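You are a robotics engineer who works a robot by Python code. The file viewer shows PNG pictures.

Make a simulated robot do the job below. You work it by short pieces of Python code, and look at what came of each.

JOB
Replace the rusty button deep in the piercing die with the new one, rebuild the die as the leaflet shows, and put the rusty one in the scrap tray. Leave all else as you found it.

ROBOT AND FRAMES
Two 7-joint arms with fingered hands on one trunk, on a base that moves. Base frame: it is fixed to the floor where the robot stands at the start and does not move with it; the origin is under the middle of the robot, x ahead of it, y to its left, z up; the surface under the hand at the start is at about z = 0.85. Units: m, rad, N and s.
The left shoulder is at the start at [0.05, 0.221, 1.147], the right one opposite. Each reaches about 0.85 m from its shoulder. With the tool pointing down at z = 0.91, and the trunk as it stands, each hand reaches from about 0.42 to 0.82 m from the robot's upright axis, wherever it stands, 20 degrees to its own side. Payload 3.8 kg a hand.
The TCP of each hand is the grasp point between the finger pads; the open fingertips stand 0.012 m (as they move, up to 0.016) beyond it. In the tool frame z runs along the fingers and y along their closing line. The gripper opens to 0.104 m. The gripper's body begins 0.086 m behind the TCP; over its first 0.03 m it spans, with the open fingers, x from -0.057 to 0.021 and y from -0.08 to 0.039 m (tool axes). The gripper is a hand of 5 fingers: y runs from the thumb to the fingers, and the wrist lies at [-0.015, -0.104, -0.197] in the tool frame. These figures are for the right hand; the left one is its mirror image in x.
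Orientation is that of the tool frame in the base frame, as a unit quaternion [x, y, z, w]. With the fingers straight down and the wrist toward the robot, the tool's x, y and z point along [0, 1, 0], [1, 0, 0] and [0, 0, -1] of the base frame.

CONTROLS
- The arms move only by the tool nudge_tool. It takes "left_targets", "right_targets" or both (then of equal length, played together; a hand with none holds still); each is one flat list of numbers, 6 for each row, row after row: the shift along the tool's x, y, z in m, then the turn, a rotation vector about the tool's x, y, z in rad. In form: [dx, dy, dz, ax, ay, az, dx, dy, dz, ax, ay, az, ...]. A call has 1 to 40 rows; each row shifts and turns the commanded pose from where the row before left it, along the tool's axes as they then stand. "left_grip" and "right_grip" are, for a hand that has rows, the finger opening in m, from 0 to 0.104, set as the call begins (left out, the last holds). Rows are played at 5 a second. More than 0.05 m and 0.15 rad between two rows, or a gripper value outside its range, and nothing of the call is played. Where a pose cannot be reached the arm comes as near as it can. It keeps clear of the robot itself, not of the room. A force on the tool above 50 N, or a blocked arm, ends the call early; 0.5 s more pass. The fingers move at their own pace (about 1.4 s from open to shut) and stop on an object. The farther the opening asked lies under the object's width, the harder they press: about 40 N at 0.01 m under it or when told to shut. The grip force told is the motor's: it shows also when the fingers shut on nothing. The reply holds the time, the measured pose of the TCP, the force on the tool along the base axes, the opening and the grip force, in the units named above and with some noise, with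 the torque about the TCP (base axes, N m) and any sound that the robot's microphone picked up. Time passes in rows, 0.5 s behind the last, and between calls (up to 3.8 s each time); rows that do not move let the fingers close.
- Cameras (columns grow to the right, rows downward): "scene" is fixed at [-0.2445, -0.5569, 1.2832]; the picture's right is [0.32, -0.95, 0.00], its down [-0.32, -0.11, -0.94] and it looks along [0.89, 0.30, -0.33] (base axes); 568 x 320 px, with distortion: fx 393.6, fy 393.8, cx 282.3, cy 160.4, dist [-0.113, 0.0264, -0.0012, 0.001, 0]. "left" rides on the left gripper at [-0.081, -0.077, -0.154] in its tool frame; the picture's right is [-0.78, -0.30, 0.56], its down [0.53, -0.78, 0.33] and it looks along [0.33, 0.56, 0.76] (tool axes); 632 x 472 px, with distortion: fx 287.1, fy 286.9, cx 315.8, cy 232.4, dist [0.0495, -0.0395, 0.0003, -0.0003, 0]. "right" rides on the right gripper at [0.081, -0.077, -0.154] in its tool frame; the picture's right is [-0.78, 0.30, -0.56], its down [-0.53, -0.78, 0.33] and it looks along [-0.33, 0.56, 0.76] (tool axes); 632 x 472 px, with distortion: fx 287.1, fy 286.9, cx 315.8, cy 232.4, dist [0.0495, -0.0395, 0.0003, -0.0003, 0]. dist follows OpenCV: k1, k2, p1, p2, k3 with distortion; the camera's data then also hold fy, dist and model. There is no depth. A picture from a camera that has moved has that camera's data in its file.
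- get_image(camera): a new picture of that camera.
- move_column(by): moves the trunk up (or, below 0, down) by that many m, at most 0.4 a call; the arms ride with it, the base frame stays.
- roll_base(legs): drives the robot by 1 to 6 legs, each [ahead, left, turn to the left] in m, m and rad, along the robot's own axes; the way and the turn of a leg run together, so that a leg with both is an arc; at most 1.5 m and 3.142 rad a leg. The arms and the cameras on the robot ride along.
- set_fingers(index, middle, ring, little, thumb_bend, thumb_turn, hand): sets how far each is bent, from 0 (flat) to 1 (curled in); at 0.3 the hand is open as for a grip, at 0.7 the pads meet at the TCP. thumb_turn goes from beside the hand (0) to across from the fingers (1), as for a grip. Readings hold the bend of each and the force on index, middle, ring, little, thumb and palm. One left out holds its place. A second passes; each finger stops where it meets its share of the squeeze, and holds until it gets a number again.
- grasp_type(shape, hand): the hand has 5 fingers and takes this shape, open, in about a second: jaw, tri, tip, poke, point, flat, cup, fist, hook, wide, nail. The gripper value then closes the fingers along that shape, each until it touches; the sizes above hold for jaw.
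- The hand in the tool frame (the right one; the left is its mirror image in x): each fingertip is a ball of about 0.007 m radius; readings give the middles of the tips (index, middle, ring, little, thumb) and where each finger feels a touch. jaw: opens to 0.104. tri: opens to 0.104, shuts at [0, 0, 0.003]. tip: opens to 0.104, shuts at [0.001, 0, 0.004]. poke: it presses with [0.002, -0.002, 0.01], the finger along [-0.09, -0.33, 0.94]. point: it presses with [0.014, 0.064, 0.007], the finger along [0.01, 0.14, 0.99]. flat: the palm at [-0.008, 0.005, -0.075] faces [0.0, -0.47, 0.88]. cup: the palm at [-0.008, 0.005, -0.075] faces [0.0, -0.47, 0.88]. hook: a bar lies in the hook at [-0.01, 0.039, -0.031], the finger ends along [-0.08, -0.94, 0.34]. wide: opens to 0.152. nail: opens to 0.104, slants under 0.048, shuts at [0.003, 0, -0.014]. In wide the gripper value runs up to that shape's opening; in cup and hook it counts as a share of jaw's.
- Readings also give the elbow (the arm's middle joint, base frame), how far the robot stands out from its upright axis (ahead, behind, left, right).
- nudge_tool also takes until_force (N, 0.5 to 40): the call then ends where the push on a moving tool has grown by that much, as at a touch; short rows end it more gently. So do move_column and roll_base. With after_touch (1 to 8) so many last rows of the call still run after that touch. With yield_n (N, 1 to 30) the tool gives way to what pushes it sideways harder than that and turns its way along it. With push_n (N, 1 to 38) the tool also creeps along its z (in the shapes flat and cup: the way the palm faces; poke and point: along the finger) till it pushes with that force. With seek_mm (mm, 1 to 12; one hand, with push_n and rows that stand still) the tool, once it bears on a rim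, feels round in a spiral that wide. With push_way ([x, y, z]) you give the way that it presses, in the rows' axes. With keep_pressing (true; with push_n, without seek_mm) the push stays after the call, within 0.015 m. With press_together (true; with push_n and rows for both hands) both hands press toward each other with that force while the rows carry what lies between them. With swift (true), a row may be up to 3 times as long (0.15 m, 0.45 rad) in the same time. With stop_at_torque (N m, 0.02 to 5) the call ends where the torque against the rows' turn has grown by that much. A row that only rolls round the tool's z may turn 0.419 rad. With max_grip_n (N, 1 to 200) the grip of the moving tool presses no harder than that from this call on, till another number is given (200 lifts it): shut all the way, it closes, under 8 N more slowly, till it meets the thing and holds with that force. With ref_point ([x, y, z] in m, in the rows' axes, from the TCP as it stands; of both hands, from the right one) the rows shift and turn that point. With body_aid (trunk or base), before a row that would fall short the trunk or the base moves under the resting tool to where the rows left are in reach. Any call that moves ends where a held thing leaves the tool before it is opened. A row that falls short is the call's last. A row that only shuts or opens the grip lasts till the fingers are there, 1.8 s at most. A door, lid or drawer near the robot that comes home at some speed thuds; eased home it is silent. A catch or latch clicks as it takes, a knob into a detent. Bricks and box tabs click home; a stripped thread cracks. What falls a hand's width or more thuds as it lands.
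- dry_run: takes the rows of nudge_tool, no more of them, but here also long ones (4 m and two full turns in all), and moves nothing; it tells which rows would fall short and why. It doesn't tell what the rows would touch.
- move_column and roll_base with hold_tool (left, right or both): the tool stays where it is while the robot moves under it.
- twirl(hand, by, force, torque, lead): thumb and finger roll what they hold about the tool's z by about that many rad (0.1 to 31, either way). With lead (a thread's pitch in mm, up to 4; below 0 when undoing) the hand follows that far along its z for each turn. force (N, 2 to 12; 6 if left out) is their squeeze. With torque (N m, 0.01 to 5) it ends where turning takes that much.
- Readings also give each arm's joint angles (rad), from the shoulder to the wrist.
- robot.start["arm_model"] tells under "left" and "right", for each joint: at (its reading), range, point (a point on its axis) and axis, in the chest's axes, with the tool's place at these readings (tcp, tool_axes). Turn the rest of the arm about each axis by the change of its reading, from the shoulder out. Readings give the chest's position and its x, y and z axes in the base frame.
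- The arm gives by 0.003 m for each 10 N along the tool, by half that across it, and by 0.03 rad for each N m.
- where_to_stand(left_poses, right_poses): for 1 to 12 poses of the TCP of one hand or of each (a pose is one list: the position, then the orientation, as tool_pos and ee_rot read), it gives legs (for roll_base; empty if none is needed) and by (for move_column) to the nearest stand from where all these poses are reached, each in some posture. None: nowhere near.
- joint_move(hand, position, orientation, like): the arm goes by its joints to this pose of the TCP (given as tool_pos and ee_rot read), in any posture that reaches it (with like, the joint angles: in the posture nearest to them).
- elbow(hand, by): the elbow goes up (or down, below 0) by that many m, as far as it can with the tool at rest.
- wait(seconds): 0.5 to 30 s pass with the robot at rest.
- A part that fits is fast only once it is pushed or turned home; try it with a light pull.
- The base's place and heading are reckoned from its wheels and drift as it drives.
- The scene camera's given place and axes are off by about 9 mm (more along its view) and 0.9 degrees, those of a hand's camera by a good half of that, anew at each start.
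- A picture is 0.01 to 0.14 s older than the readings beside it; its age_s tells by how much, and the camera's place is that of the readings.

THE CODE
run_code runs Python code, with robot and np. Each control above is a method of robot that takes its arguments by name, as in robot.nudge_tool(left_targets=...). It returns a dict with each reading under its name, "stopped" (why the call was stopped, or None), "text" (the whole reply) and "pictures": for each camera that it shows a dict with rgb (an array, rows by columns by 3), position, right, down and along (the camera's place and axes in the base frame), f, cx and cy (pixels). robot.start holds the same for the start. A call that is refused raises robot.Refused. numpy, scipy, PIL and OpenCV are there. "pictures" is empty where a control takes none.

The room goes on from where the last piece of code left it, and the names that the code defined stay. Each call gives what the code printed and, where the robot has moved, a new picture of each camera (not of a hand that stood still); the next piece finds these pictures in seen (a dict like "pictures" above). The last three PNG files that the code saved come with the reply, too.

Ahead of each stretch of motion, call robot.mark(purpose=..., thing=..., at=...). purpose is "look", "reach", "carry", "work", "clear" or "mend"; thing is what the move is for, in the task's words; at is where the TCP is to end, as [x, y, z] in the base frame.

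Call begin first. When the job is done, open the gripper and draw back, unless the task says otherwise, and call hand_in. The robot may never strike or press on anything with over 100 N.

Request:
begin()

```text
The code runs in /workdir/runs/start0.
time_s: 0.0
left_tool_pos: [0.4892, -0.0864, 1.1032]
left_ee_rot: [0.707, 0.707, 0.0, 0.0]
left_force: [-0.5, 0.2, -0.2]
left_wrist_torque: [-0.01, 0.0, 0.02]
left_width: 0.1035
left_gripper_force: 0.1
left_shape: jaw
left_bend: [0.3, 0.3, 0.3, 0.3, 0.3, 0.97]
left_finger forces: [0.1, 0.0, 0.1, 0.0, 0.1, 0.0]
left_fingertips: [[-0.0062, 0.0576, 0.0034], [0.0106, 0.0583, 0.0042], [0.0277, 0.0608, 0.0002], [0.0427, 0.057, -0.0194], [-0.0004, -0.0594, 0.0019]]
left_joint angles: [1.564, 0.009, -0.972, 1.621, 0.7, -2.011, 1.148]
left_elbow: [0.3414, 0.1954, 1.1175]
right_tool_pos: [0.3535, -0.4803, 1.0235]
right_ee_rot: [0.707, 0.707, 0.0, 0.0]
right_force: [-0.5, 0.6, -0.7]
right_wrist_torque: [0.02, -0.02, 0.02]
right_width: 0.1037
right_gripper_force: 0.1
right_shape: jaw
right_bend: [0.3, 0.3, 0.3, 0.3, 0.3, 0.97]
right_finger forces: [0.0, 0.1, 0.1, 0.0, 0.0, 0.1]
right_fingertips: [[0.0057, 0.0584, 0.0031], [-0.0106, 0.0595, 0.0037], [-0.0277, 0.0592, 0.0], [-0.0431, 0.0567, -0.0192], [0.0005, -0.0585, 0.002]]
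right_joint angles: [-0.089, 0.88, 0.986, 2.157, 1.208, -1.787, -0.016]
right_elbow: [0.0281, -0.4613, 0.9802]
trunk travel left (down, up): [-0.225, 0.231]
robot x, y, heading: [-0.0009, 0.003, -0.002]
stands out: [0.565, 0.316, 0.301, 0.543]
chest position: [0.011, 0.0007, 1.1526]
chest axes: [[0.99, 0.0, -0.141], [0.0, 1.0, 0.0001], [0.141, -0.0001, 0.99]]
at 0 s; pictures: scene, right, left
```

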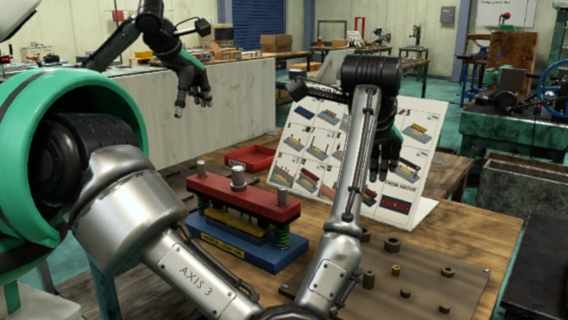

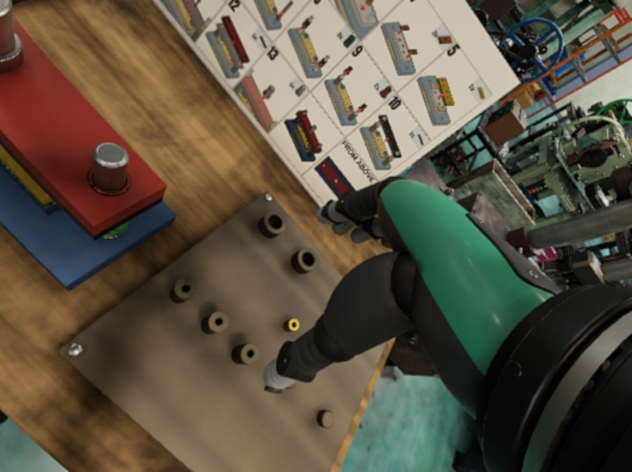

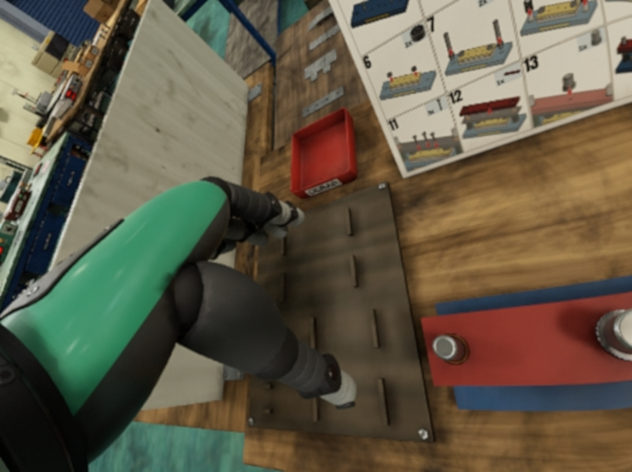

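```python
import cv2, json
from PIL import Image
print(robot.start.keys())
P=robot.start['pictures']
for k,v in P.items():
    print(k,{a:(b if a!='rgb' else b.shape) for a,b in v.items()})
print(robot.start['arm_model'])
def up(p,name,box=None,s=3):
    im=Image.fromarray(p['rgb'])
    if box: im=im.crop(box)
    im=im.resize((int(im.width*s),int(im.height*s)),Image.LANCZOS); im.save(name)
up(P['scene'],'s.png',(160,70,520,320),4)
up(P['right'],'r.png',(130,0,530,240),4)
up(P['left'],'l.png',(300,0,632,200),4)
```

```text
dict_keys(['stopped', 'text', 'time_s', 'left_tool_pos', 'left_ee_rot', 'left_force', 'left_wrist_torque', 'left_width', 'left_gripper_force', 'left_shape', 'left_bend', 'left_finger forces', 'left_fingertips', 'left_joint angles', 'left_elbow', 'right_tool_pos', 'right_ee_rot', 'right_force', 'right_wrist_torque', 'right_width', 'right_gripper_force', 'right_shape', 'right_bend', 'right_finger forces', 'right_fingertips', 'right_joint angles', 'right_elbow', 'trunk travel left (down, up)', 'robot x, y, heading', 'stands out', 'chest position', 'chest axes', 'pictures', 'arm_model'])
scene {'position': array([-0.2445, -0.5569,  1.2832]), 'right': array([ 0.3216, -0.9469,  0.    ]), 'down': array([-0.3166, -0.1075, -0.9424]), 'along': array([ 0.8924,  0.3031, -0.3344]), 'f': 393.6, 'cx': 282.3, 'cy': 160.4, 'fy': 393.8, 'dist': array([-0.113 ,  0.0264, -0.0012,  0.001 ,  0.    ]), 'model': 'radial', 'age_s': 0.075, 'rgb': (320, 568, 3)}
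right {'position': array([ 0.2796, -0.3982,  1.1791]), 'right': array([ 0.2963, -0.7764,  0.5562]), 'down': array([-0.7768, -0.5348, -0.3325]), 'along': array([ 0.5556, -0.3336, -0.7616]), 'f': 287.1, 'cx': 315.8, 'cy': 232.4, 'fy': 286.9, 'dist': array([ 0.0495, -0.0395,  0.0003, -0.0003,  0.    ]), 'model': 'radial', 'age_s': 0.021, 'rgb': (472, 632, 3)}
left {'position': array([ 0.4121, -0.1703,  1.2583]), 'right': array([-0.2972, -0.7755, -0.557 ]), 'down': array([-0.7763,  0.5359, -0.332 ]), 'along': array([ 0.5559,  0.3337, -0.7612]), 'f': 287.1, 'cx': 315.8, 'cy': 232.4, 'fy': 286.9, 'dist': array([ 0.0495, -0.0395,  0.0003, -0.0003,  0.    ]), 'model': 'radial', 'age_s': 0.044, 'rgb': (472, 632, 3)}
{'left': {'at': [1.56347, 0.00908, -0.97215, 1.62141, 0.69935, -2.0101, 1.14825], 'range': [[-1.15192, 2.96706], [-0.40143, 2.56563], [-2.56563, 2.56563], [0.03491, 2.51327], [-2.86234, 2.86234], [-2.00713, 2.00713], [-3.00197, 3.00197]], 'point': [[0.0397, 0.1522, 0.0002], [0.0397, 0.2213, 0.0002], [0.1273, 0.222, -0.0004], [0.3321, 0.1995, 0.0148], [0.3575, 0.1119, 0.0745], [0.3488, -0.0722, 0.2001], [0.3877, -0.0722, 0.1613]], 'axis': [[0.0, -1.0, 0.0001], [0.0071, 0.0001, 1.0], [-0.9999, -0.009, 0.0071], [-0.0008, -0.5636, -0.8261], [0.0392, 0.8254, -0.5632], [-0.6438, -0.4102, -0.6459], [-0.7083, 0.0001, 0.7059]], 'slides': [False, False, False, False, False, False, False], 'tcp': [0.4799, -0.0873, 0.0196], 'tool_axes': [[0.0, 1.0, -0.0001], [0.99, 0.0, 0.1408], [0.1408, -0.0001, -0.99]]}, 'right': {'at': [-0.08954, 0.88034, 0.98594, 2.1567, 1.20794, -1.78669, -0.01658], 'range': [[-1.15192, 2.96706], [-0.40143, 2.56563], [-2.56563, 2.56563], [0.03491, 2.51327], [-2.86234, 2.86234], [-2.00713, 2.00713], [-3.00197, 3.00197]], 'point': [[0.0397, -0.1519, 0.0003], [0.0397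, -0.2209, 0.0003], [0.0347, -0.2885, -0.0553], [0.0411, -0.4618, -0.1675], [0.106, -0.4912, -0.0849], [0.2259, -0.4947, 0.1031], [0.2648, -0.4947, 0.0643]], 'axis': [[0.0, -1.0, 0.0001], [-0.996, 0.0, 0.0892], [-0.0568, -0.771, -0.6343], [-0.7924, -0.3516, 0.4984], [0.5374, -0.016, 0.8432], [-0.0116, -0.9999, -0.0116], [0.7085, 0.0, -0.7057]], 'slides': [False, False, False, False, False, False, False], 'tcp': [0.3571, -0.4797, -0.0774], 'tool_axes': [[-0.0001, 1.0, -0.0002], [0.99, 0.0001, 0.1411], [0.1411, -0.0001, -0.99]]}}
at 0 s; pictures: s.png, r.png, l.png
```

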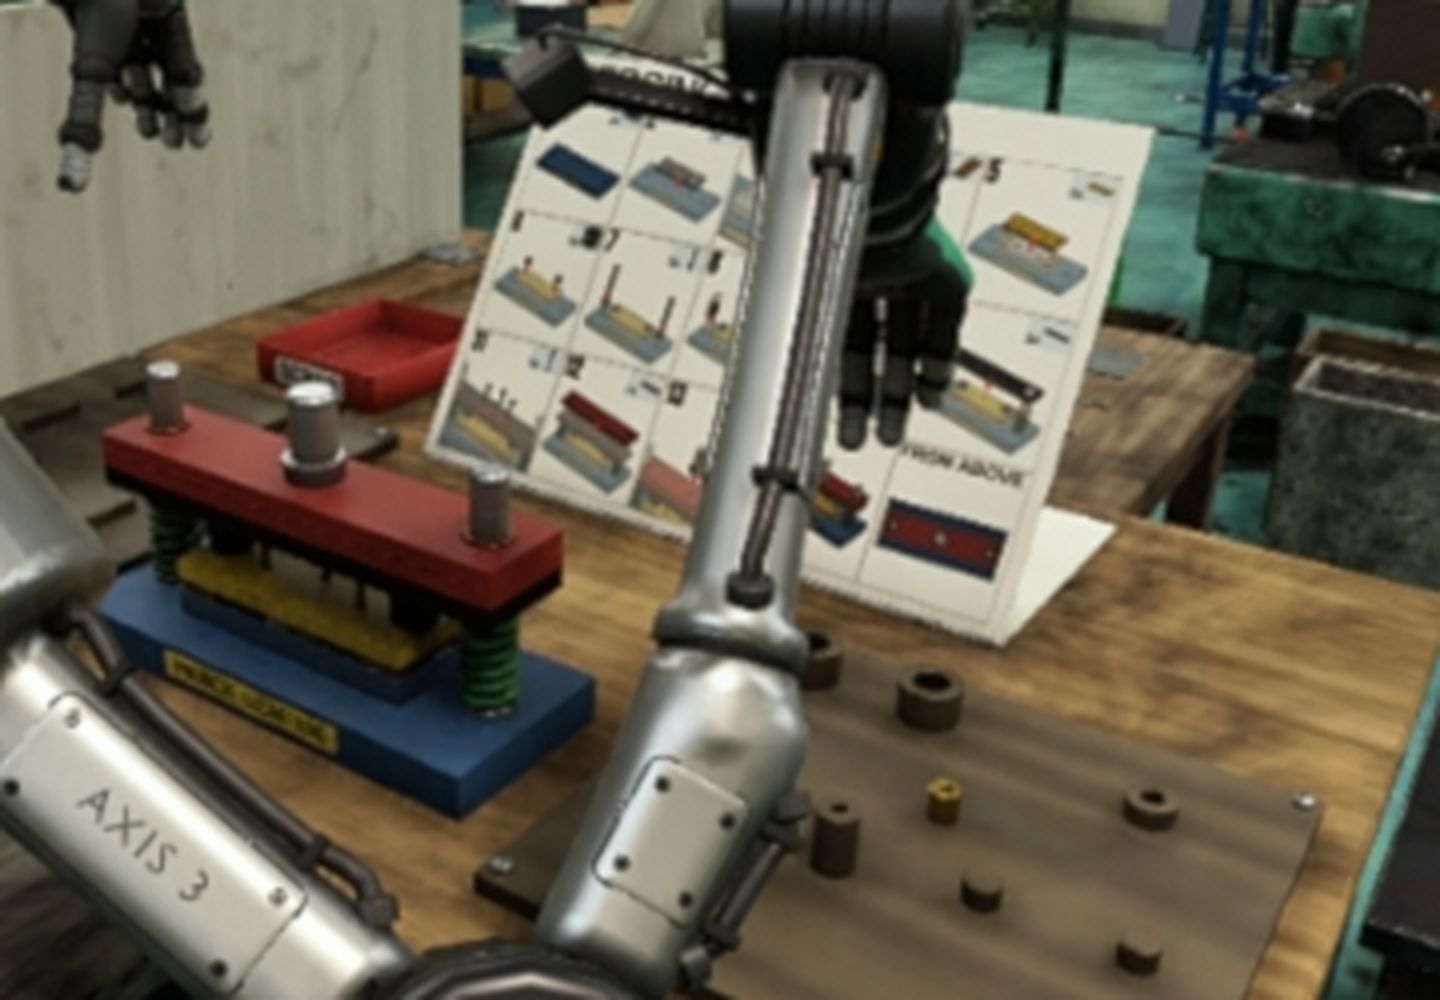

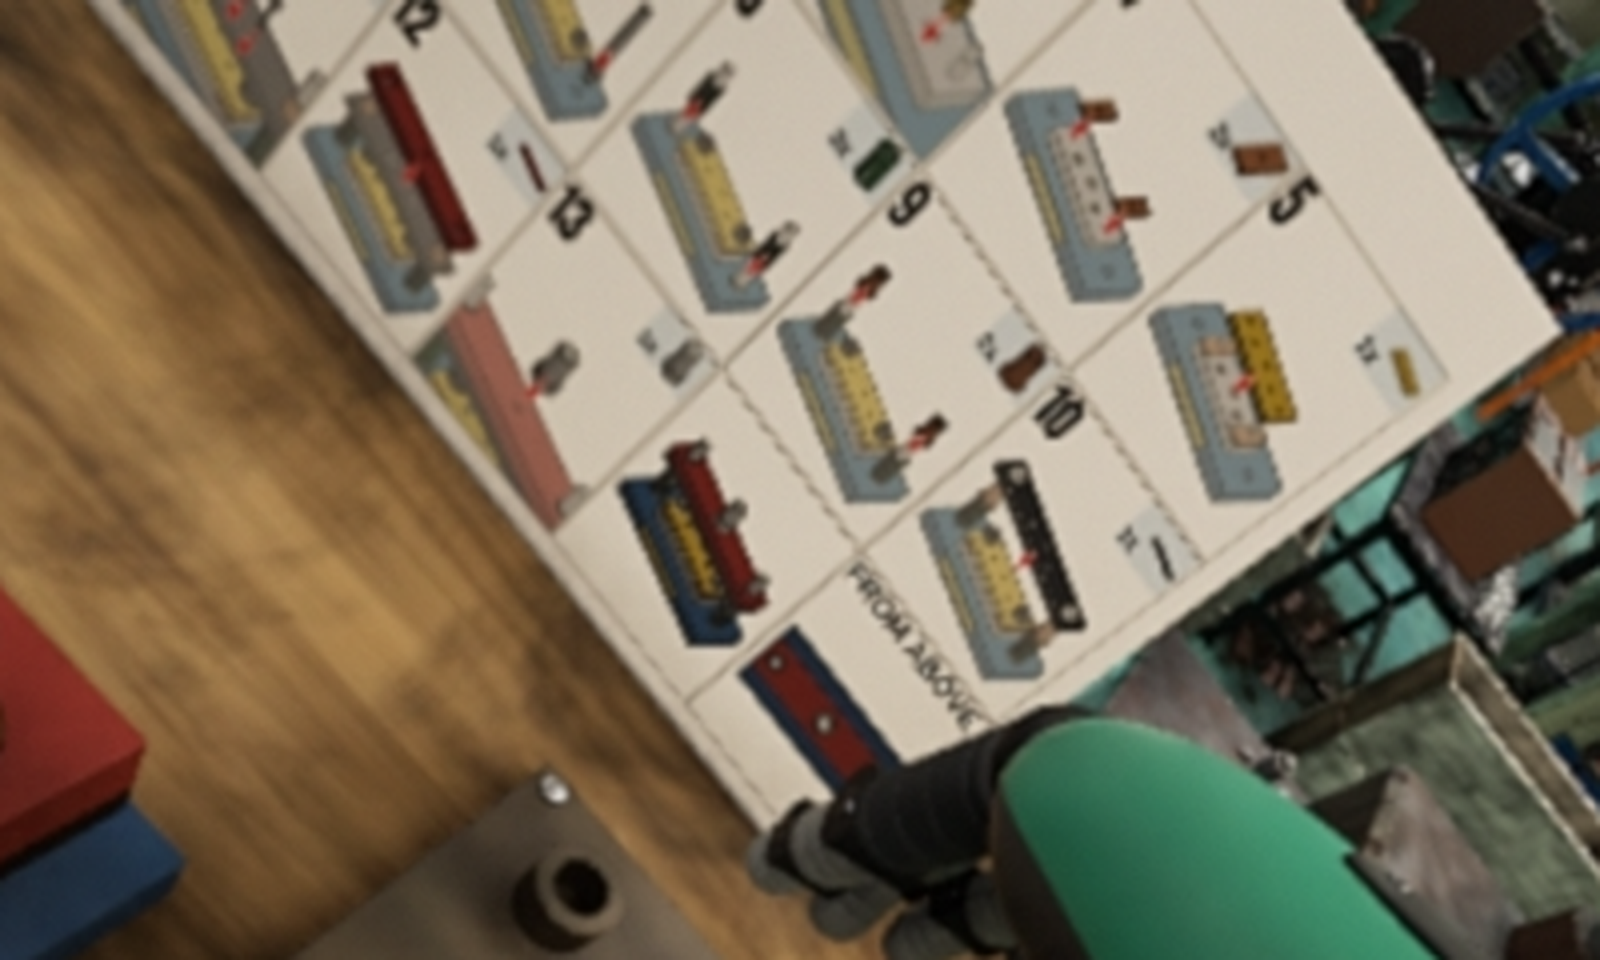

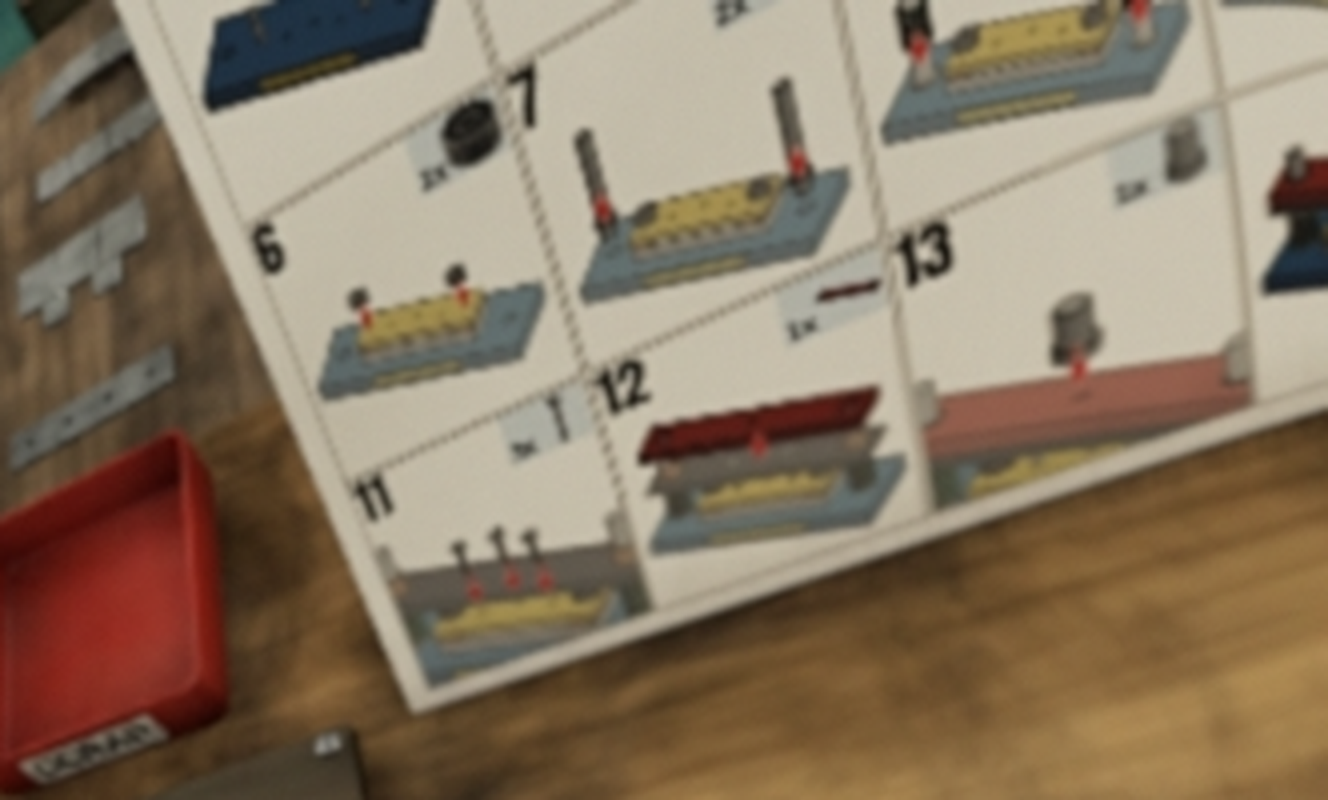

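```python
from scipy.spatial.transform import Rotation as Rot
from scipy.optimize import least_squares
def grab(cam,n=6):
    ims=[];pp=[]
    for i in range(n):
        r=robot.get_image(camera=cam); p=r['pictures'][cam]; ims.append(p['rgb'].astype(np.float32)); pp.append(p)
    q=dict(p); q['rgb']=np.clip(np.mean(ims,0),0,255).astype(np.uint8); q['f32']=np.mean(ims,0)
    for k in ['position','right','down','along']: q[k]=np.mean([a[k] for a in pp],0)
    q['r']={k:v for k,v in r.items() if k not in('pictures',)}
    q['all']=pp
    return q
def KD(p): return np.array([[p['f'],0,p['cx']],[0,p['fy'],p['cy']],[0,0,1.]]),np.array(p['dist'],float)
def RC(p):
    M=np.array([p['right'],p['down'],p['along']],float); U,_,V=np.linalg.svd(M); return U@V
def proj(p,X):
    X=np.atleast_2d(np.array(X,float)); K,D=KD(p)
    c=(X-p['position'])@RC(p).T
    x=c[:,0]/c[:,2]; y=c[:,1]/c[:,2]; r2=x*x+y*y
    k=1+D[0]*r2+D[1]*r2**2+D[4]*r2**3
    xd=x*k+2*D[2]*x*y+D[3]*(r2+2*x*x); yd=y*k+D[2]*(r2+2*y*y)+2*D[3]*x*y
    o=np.c_[K[0,0]*xd+K[0,2],K[1,1]*yd+K[1,2]]
    o[(c[:,2]<=0)|(r2>2.6)]=-1e4
    return o
def ray(p,uv):
    K,D=KD(p); n=cv2.undistortPointsIter(np.array(uv,float).reshape(-1,1,2),K,D,None,None,(3,50,1e-9)).reshape(-1,2)
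    d=np.c_[n,np.ones(len(n))]@RC(p); return d/np.linalg.norm(d,axis=1)[:,None]
def onz(p,uv,z):
    d=ray(p,uv); t=(z-p['position'][2])/d[:,2]; return p['position']+d*t[:,None]
def tri(obs):
    A=np.zeros((3,3));b=np.zeros(3)
    for p,uv in obs:
        d=ray(p,uv)[0];M=np.eye(3)-np.outer(d,d);A+=M;b+=M@p['position']
    X=np.linalg.solve(A,b); return X,[np.round(proj(p,X)[0]-uv,1) for p,uv in obs]
def rect(p,o,ex,ey,w,h,res=0.0005):
    ex=np.array(ex,float);ey=np.array(ey,float)
    u,v=np.meshgrid(np.arange(int(w/res))*res,np.arange(int(h/res))*res)
    X=np.array(o)+u.reshape(-1,1)*ex+v.reshape(-1,1)*ey
    uv=proj(p,X).astype(np.float32).reshape(*u.shape,2)
    return cv2.remap(p['rgb'],uv[...,0],uv[...,1],cv2.INTER_CUBIC)
def zoom(p,name,box,s=5,grid=20,gam=1.0,pts=None):
    x0,y0,x1,y1=box
    im=p['rgb'][y0:y1,x0:x1].astype(np.float32)
    im=(255*(im/255)**gam).astype(np.uint8)
    im=cv2.resize(im,None,fx=s,fy=s,interpolation=cv2.INTER_CUBIC)
    if grid:
        for x in range(-(-x0//grid)*grid,x1,grid):
            X=int((x-x0+.5)*s); cv2.line(im,(X,0),(X,10),(0,255,255),1); cv2.putText(im,str(x),(X-12,22),0,.4,(0,255,255),1)
            for y in range(-(-y0//grid)*grid,y1,grid):
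                cv2.circle(im,(X,int((y-y0+.5)*s)),1,(0,255,255),-1)
        for y in range(-(-y0//grid)*grid,y1,grid):
            Y=int((y-y0+.5)*s); cv2.line(im,(0,Y),(10,Y),(0,255,255),1); cv2.putText(im,str(y),(12,Y+4),0,.4,(0,255,255),1)
    if pts is not None:
        for u,v in pts: cv2.circle(im,(int((u-x0+.5)*s),int((v-y0+.5)*s)),1,(255,0,255),-1)
    Image.fromarray(im).save(name)
S0=grab('scene',10);L0=grab('left',10);R0=grab('right',10)
print([a['position'] for a in L0['all']][:3], L0['r']['time_s'],R0['r']['time_s'])
zoom(S0,'s.png',(170,140,330,290),8,gam=.8)
zoom(R0,'r.png',(0,0,400,472),3,gam=.8)
zoom(L0,'l.png',(220,90,632,472),3,gam=.8)
```

```text
Traceback (most recent call last):
  File "code2", line 57, in <module>
    print([a['position'] for a in L0['all']][:3], L0['r']['time_s'],R0['r']['time_s'])
                                                  ~~~~~~~^^^^^^^^^^
KeyError: 'time_s'
at 0 s; pictures: none, as the robot has not moved
```

```python
print(L0['r'])
print([a['position'] for a in L0['all']][:3])
zoom(S0,'s.png',(170,140,330,290),8,gam=.8)
zoom(R0,'r.png',(0,0,400,472),3,gam=.8)
zoom(L0,'l.png',(220,90,632,472),3,gam=.8)
```

```text
{'stopped': None, 'text': 'taken', 'taken': ''}
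[array([ 0.4121, -0.1703,  1.2583]), array([ 0.4121, -0.1703,  1.2583]), array([ 0.4121, -0.1703,  1.2583])]
at 0 s; pictures: s.png, r.png, l.png
```

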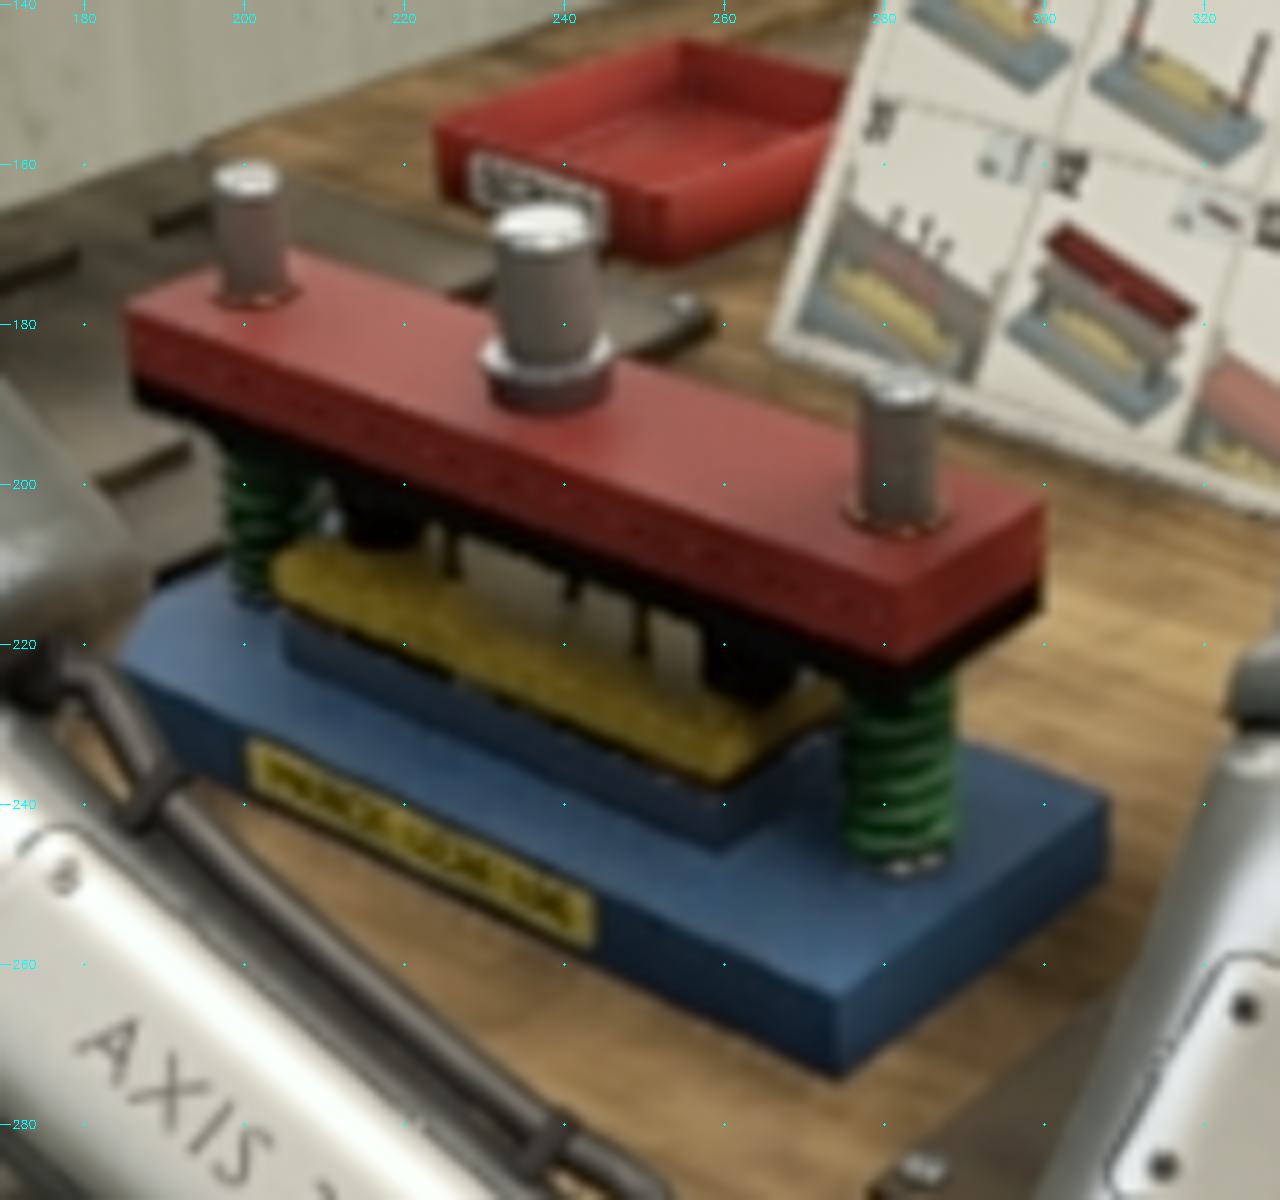

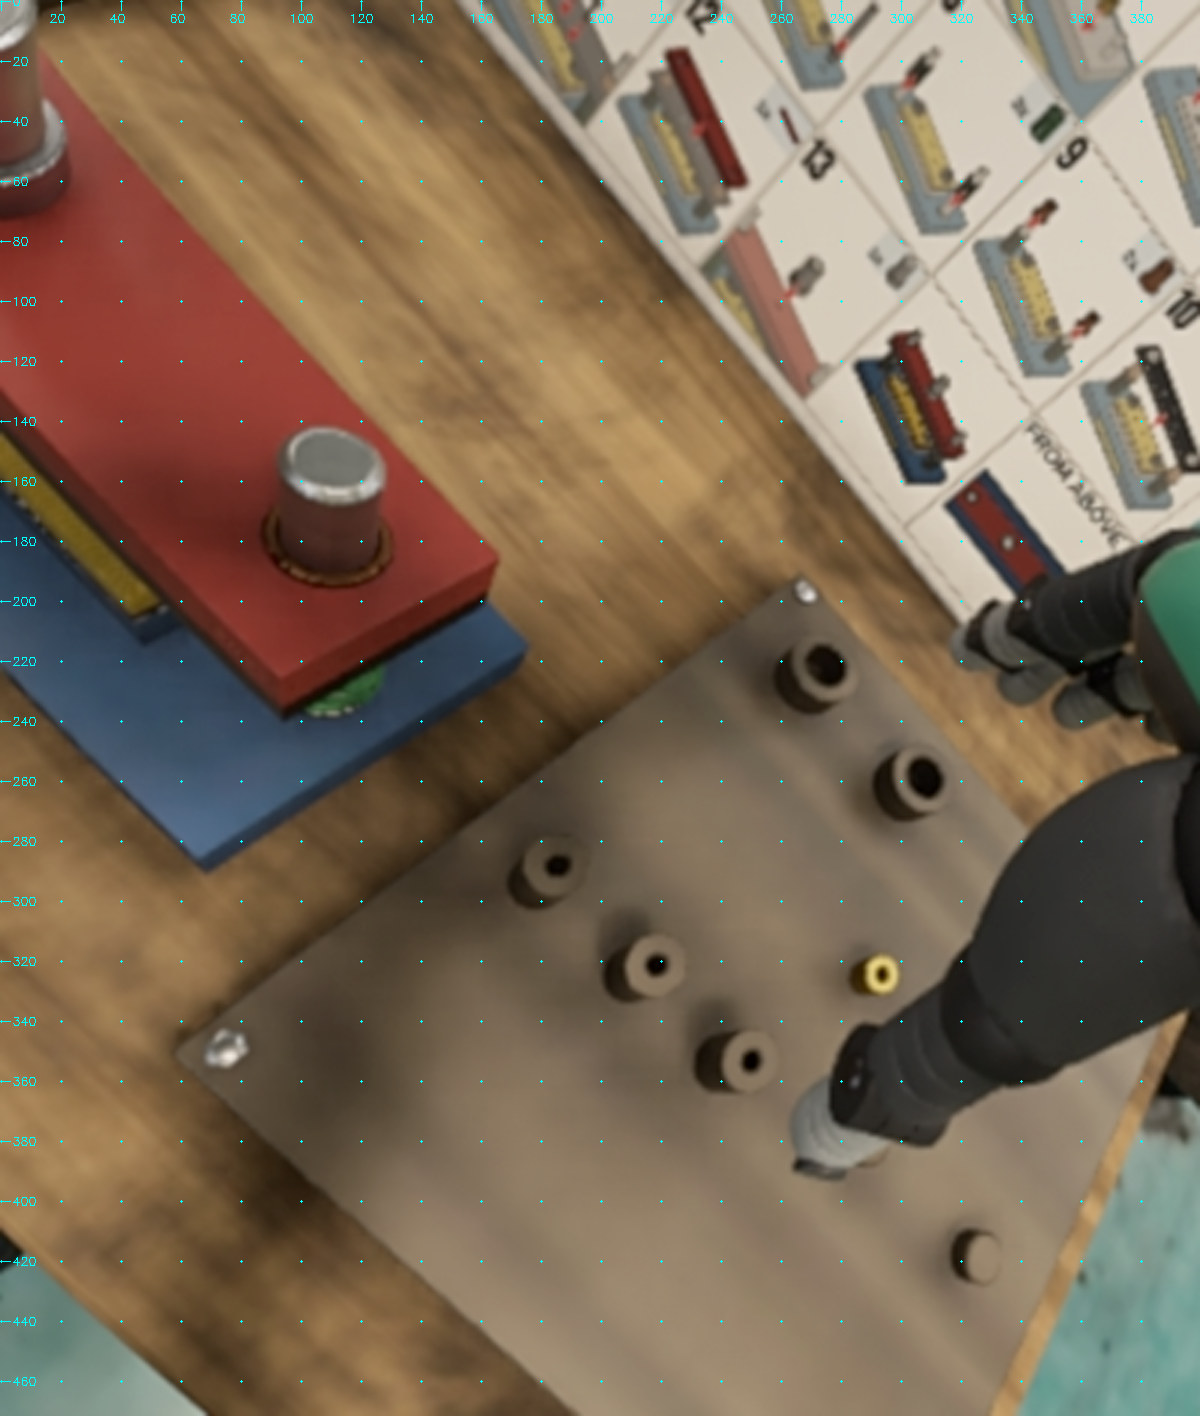

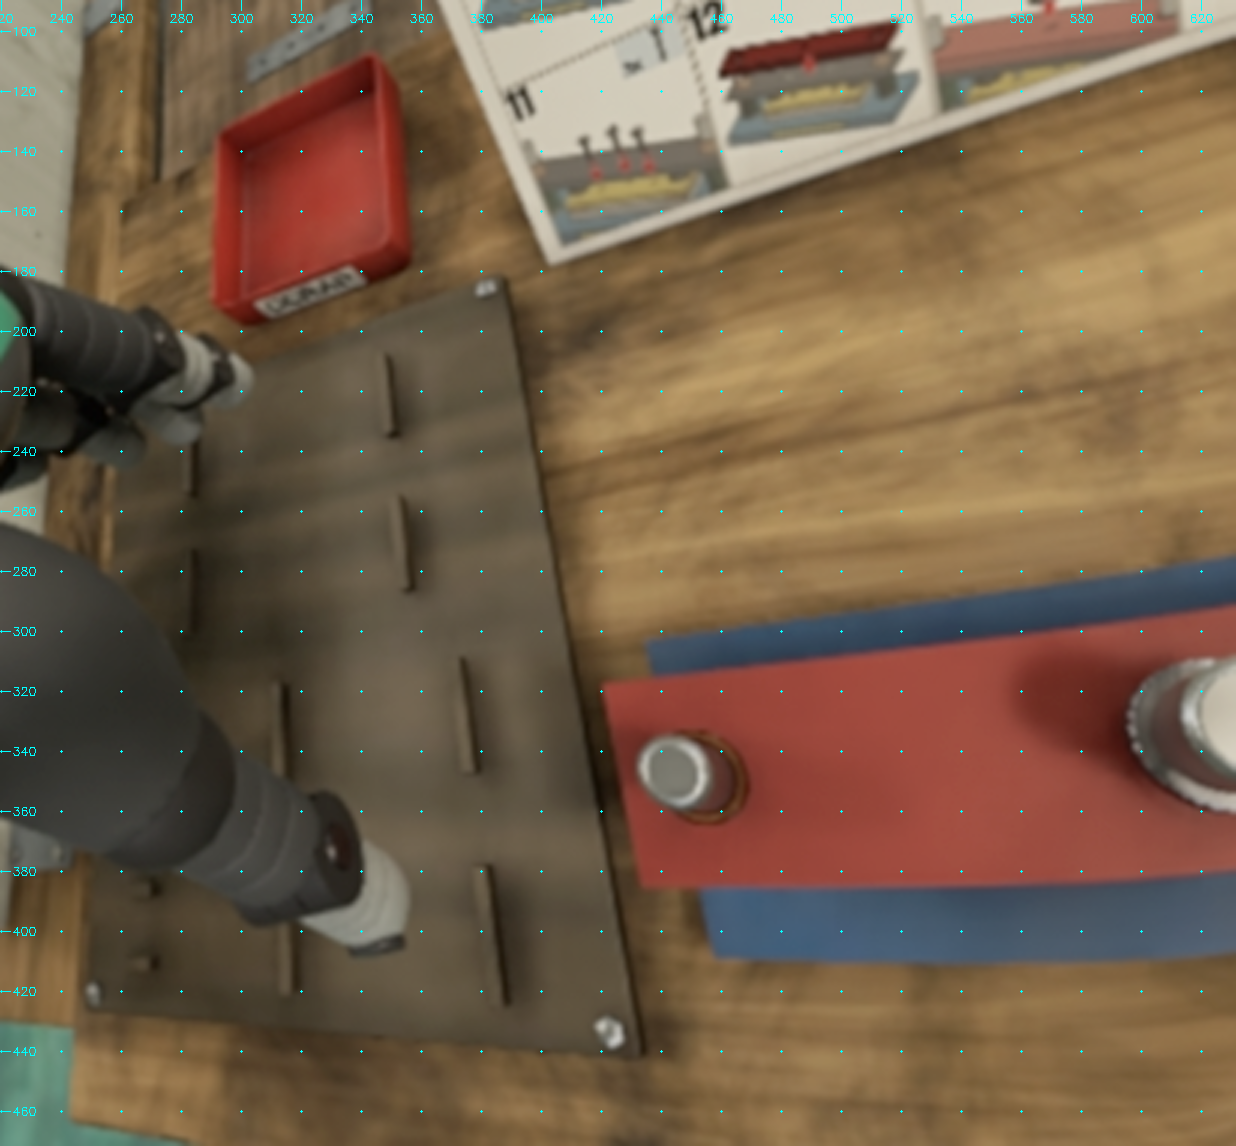

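```python
np.set_printoptions(precision=4,suppress=True,linewidth=160)
for n,o in {
'pilL':[(S0,(200.3,161.8)),(L0,(443.5,347))],
'pilR':[(S0,(282,187.5)),(R0,(110,153))],
'redNL':[(S0,(185.3,177.3)),(L0,(433.5,385))],
'redNR':[(S0,(282,212)),(R0,(94,226))],
'redFR':[(S0,(300,202)),(R0,(165,186))],
'blueNR':[(S0,(274,263.5)),(R0,(67,286))],
'blueFR':[(S0,(308,239.5)),(R0,(175.5,215.5))],
'blueNL':[(S0,(184,222)),(L0,(458,408.5))],
'boltR':[(S0,(285,285.5)),(R0,(75,349))],
'boltL':[(S0,(255,177.3)),(L0,(382,185.5))],
'leafBL':[(S0,(266,183)),(L0,(403,178))],
'newbtn':[(S0,(396,267)),(R0,(293.5,324))],
'sock2':[(S0,(392.5,241.5)),(R0,(307.5,258.5))],
'punch3':[(S0,(369.5,272)),(R0,(250,353))],
'peg2':[(S0,(444.5,306.5)),(R0,(327.5,419))],
'trayNR':[(S0,(252,164.5)),(L0,(355,170))],
}.items(): print(n,*tri(o))
for nm,p in(('l',L0),('r',R0)):
    Image.fromarray(rect(p,[0.95,0.45,0.86],[0,-1,0],[-1,0,0],1.2,0.8,0.001)).save(nm+'.png')
zoom(S0,'s.png',(270,200,530,320),6,gam=.8)
```

```text
pilL [ 0.4426 -0.1305  1.0008] [array([-3.5, -0.1]), array([ 5.3, -7.8])]
pilR [ 0.3743 -0.3418  0.9997] [array([-2.3, -0.5]), array([8.2, 4.1])]
redNL [ 0.4228 -0.1023  0.9697] [array([-3.5, -0.5]), array([ 5.1, -7.3])]
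redNR [ 0.343  -0.3532  0.9668] [array([-1.9, -0.3]), array([6.5, 2.1])]
redFR [ 0.3937 -0.3697  0.9653] [array([-2.7, -0.1]), array([7.2, 2.6])]
blueNR [ 0.3179 -0.3469  0.8739] [array([-1.6, -0.3]), array([4.5, 1. ])]
blueFR [ 0.4203 -0.3804  0.8714] [array([-2.4,  0.1]), array([4.9, 1.3])]
blueNL [ 0.4004 -0.0956  0.8725] [array([-6.3, -0.8]), array([  7.6, -10.7])]
boltR [ 0.2805 -0.3796  0.8604] [array([-2.1, -0.2]), array([5.3, 0.6])]
boltL [ 0.7083 -0.144   0.8625] [array([-2.5,  0.9]), array([ 1.8, -4.3])]
leafBL [ 0.7064 -0.1776  0.8497] [array([-2.6,  1.1]), array([ 1.9, -4.7])]
newbtn [ 0.3803 -0.556   0.8667] [array([-2.6,  1.3]), array([ 4.4, -0. ])]
sock2 [ 0.4674 -0.5431  0.8668] [array([-2.5,  1.4]), array([ 4.2, -0.1])]
punch3 [ 0.3293 -0.5133  0.8823] [array([-2.9,  1. ]), array([5.3, 0.1])]
peg2 [ 0.3042 -0.6403  0.8589] [array([-1.9,  1.2]), array([ 3.1, -0.1])]
trayNR [ 0.7504 -0.1198  0.8843] [array([-1.7,  0.6]), array([ 1.1, -3.1])]
at 0 s; pictures: l.png, r.png, s.png
```

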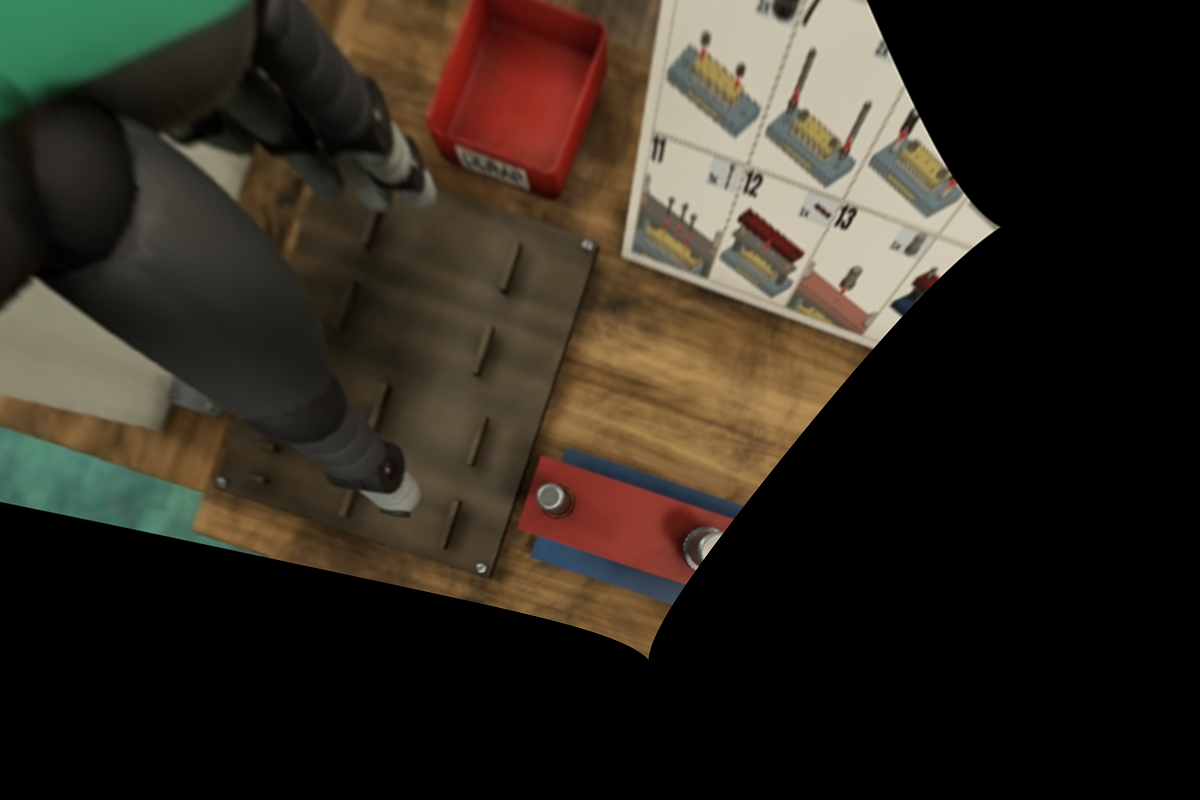

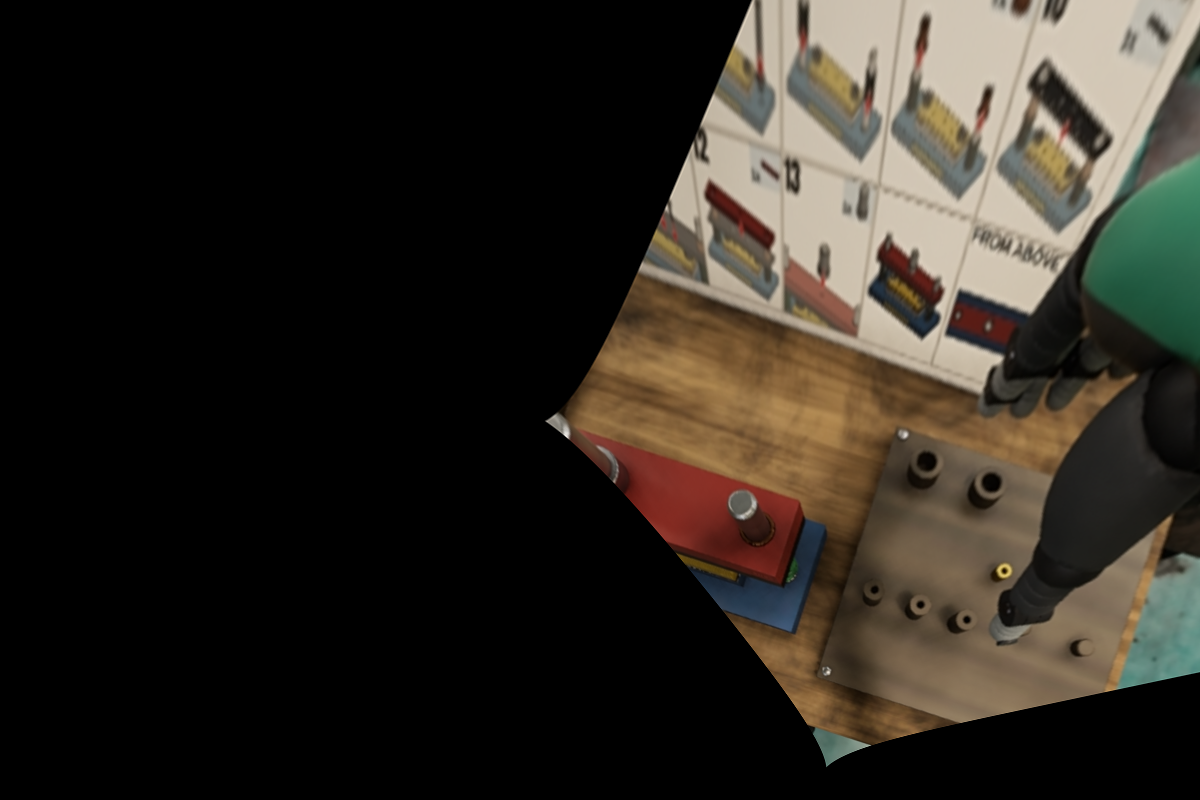

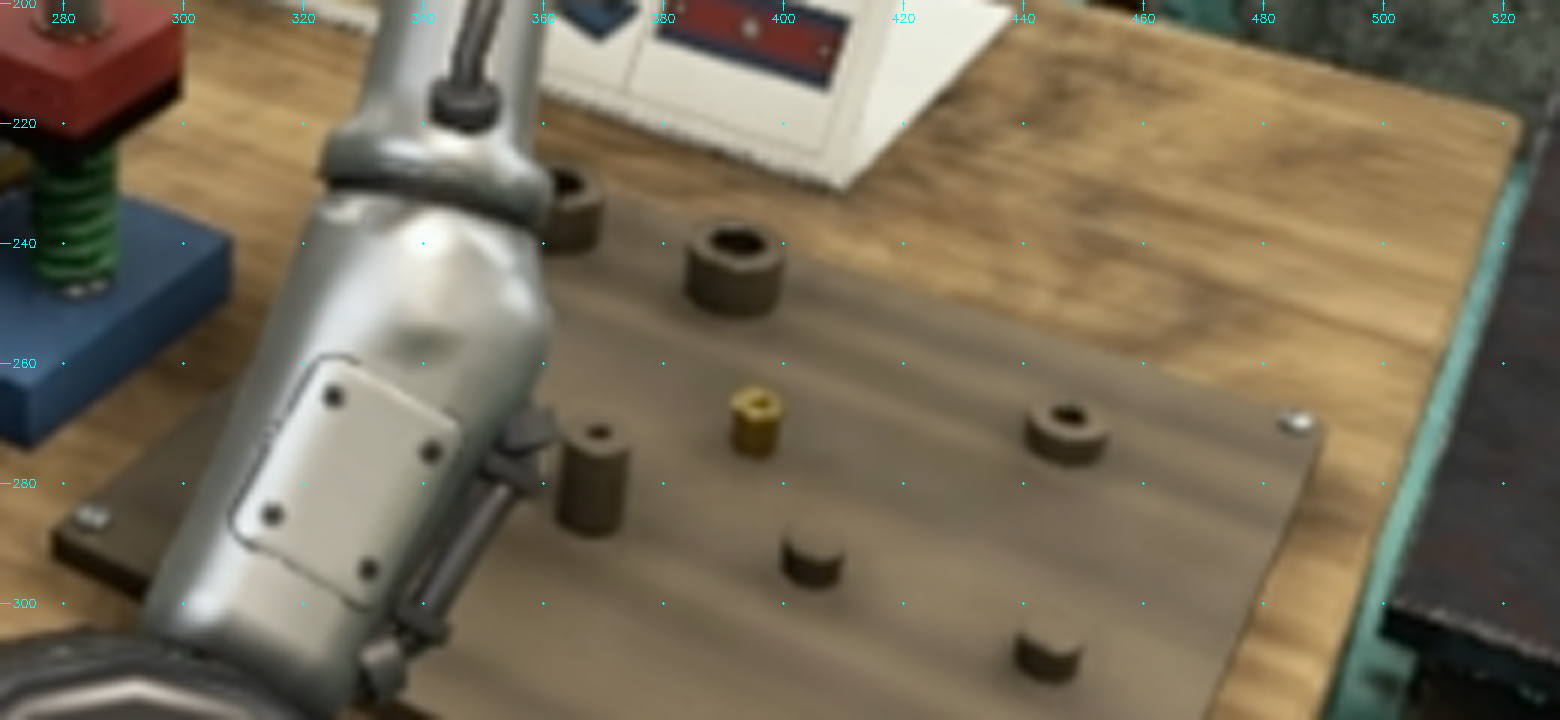

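```python
AM=robot.start['arm_model']
def fk(h,q):
    m=AM[h]; T=np.eye(4); pts=[]
    for i in range(7):
        R=Rot.from_rotvec(np.array(m['axis'][i])/np.linalg.norm(m['axis'][i])*(q[i]-m['at'][i])).as_matrix(); p=np.array(m['point'][i])
        pts.append(T[:3,:3]@p+T[:3,3])
        A=np.eye(4);A[:3,:3]=R;A[:3,3]=p-R@p;T=T@A
    return T[:3,:3]@np.array(m['tcp'])+T[:3,3], T[:3,:3]@np.array(m['tool_axes']).T, np.array(pts)
R_DOWN=np.array([[0,1,0],[1,0,0],[0,0,-1.]]).T
def Rz(a): return Rot.from_rotvec([0,0,a]).as_matrix()
def Rdown(yaw): return Rz(yaw)@R_DOWN
TH=np.radians(-17.9); C0=np.array([0.408,-0.236,0])
def W(a,l,z): return C0+Rz(TH)@np.array([a,l,0])+[0,0,z]
def Tb(X): return (np.array(X)-C0)@Rz(TH)
def pose(X,R): return list(map(float,X))+list(map(float,Rot.from_matrix(R).as_quat()))
for n,X in dict(r1=(.441,.05,.87),r2=(.526,.02,.87),r3=(.622,.034,.87),r4=(.704,.007,.87),peg=(.47,.19,.87),tray=(.82,-.06,.88),btn=(.38,-.556,.87),p3=(.329,-.513,.88),peg2=(.304,-.64,.86),sh=onz(S0,(447.5,269),.865)[0],org=(0,0,0)).items(): print(n,Tb(X))
Lp=[pose(W(*x),Rdown(TH)) for x in [(0,0,.89),(0,0,1.06),(0.04,.28,.88),(0.21,.32,.88),(0.21,.32,1.0),(0.33,.29,.92),(-0.05,.43,.88),(0,-.06,.91),(0,-.06,1.04)]]
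Rp=[pose(W(*x),Rdown(TH)) for x in [(0,0,.89),(0,0,1.08),(0,.04,.96),(0,0.04,1.05),(0.0,-.2,.89),(0.0,-.29,.89),(0.07,-.31,.87),(0.12,-.42,.89),(0.12,-.42,1.0)]]
r=robot.where_to_stand(left_poses=Lp,right_poses=Rp); print(r['text'])
r=robot.where_to_stand(left_poses=Lp); print(r['text'])
r=robot.where_to_stand(right_poses=Rp); print(r['text'])
```

```text
r1 [-0.0565  0.2823  0.87  ]
r2 [0.0336 0.2799 0.87  ]
r3 [0.1207 0.3227 0.87  ]
r4 [0.207  0.3222 0.87  ]
peg [-0.0719  0.4244  0.87  ]
tray [0.338  0.2941 0.88  ]
btn [ 0.0717 -0.3131  0.87  ]
p3 [ 0.01   -0.2879  0.88  ]
peg2 [ 0.0252 -0.4164  0.86  ]
sh [ 0.1289 -0.3949  0.865 ]
org [-0.4608  0.0992  0.    ]
legs: None
by: None
legs: [[0.0, 0.0, -0.524]]
by: -0.2
legs: []
by: 0.0
at 0 s; pictures: scene
```

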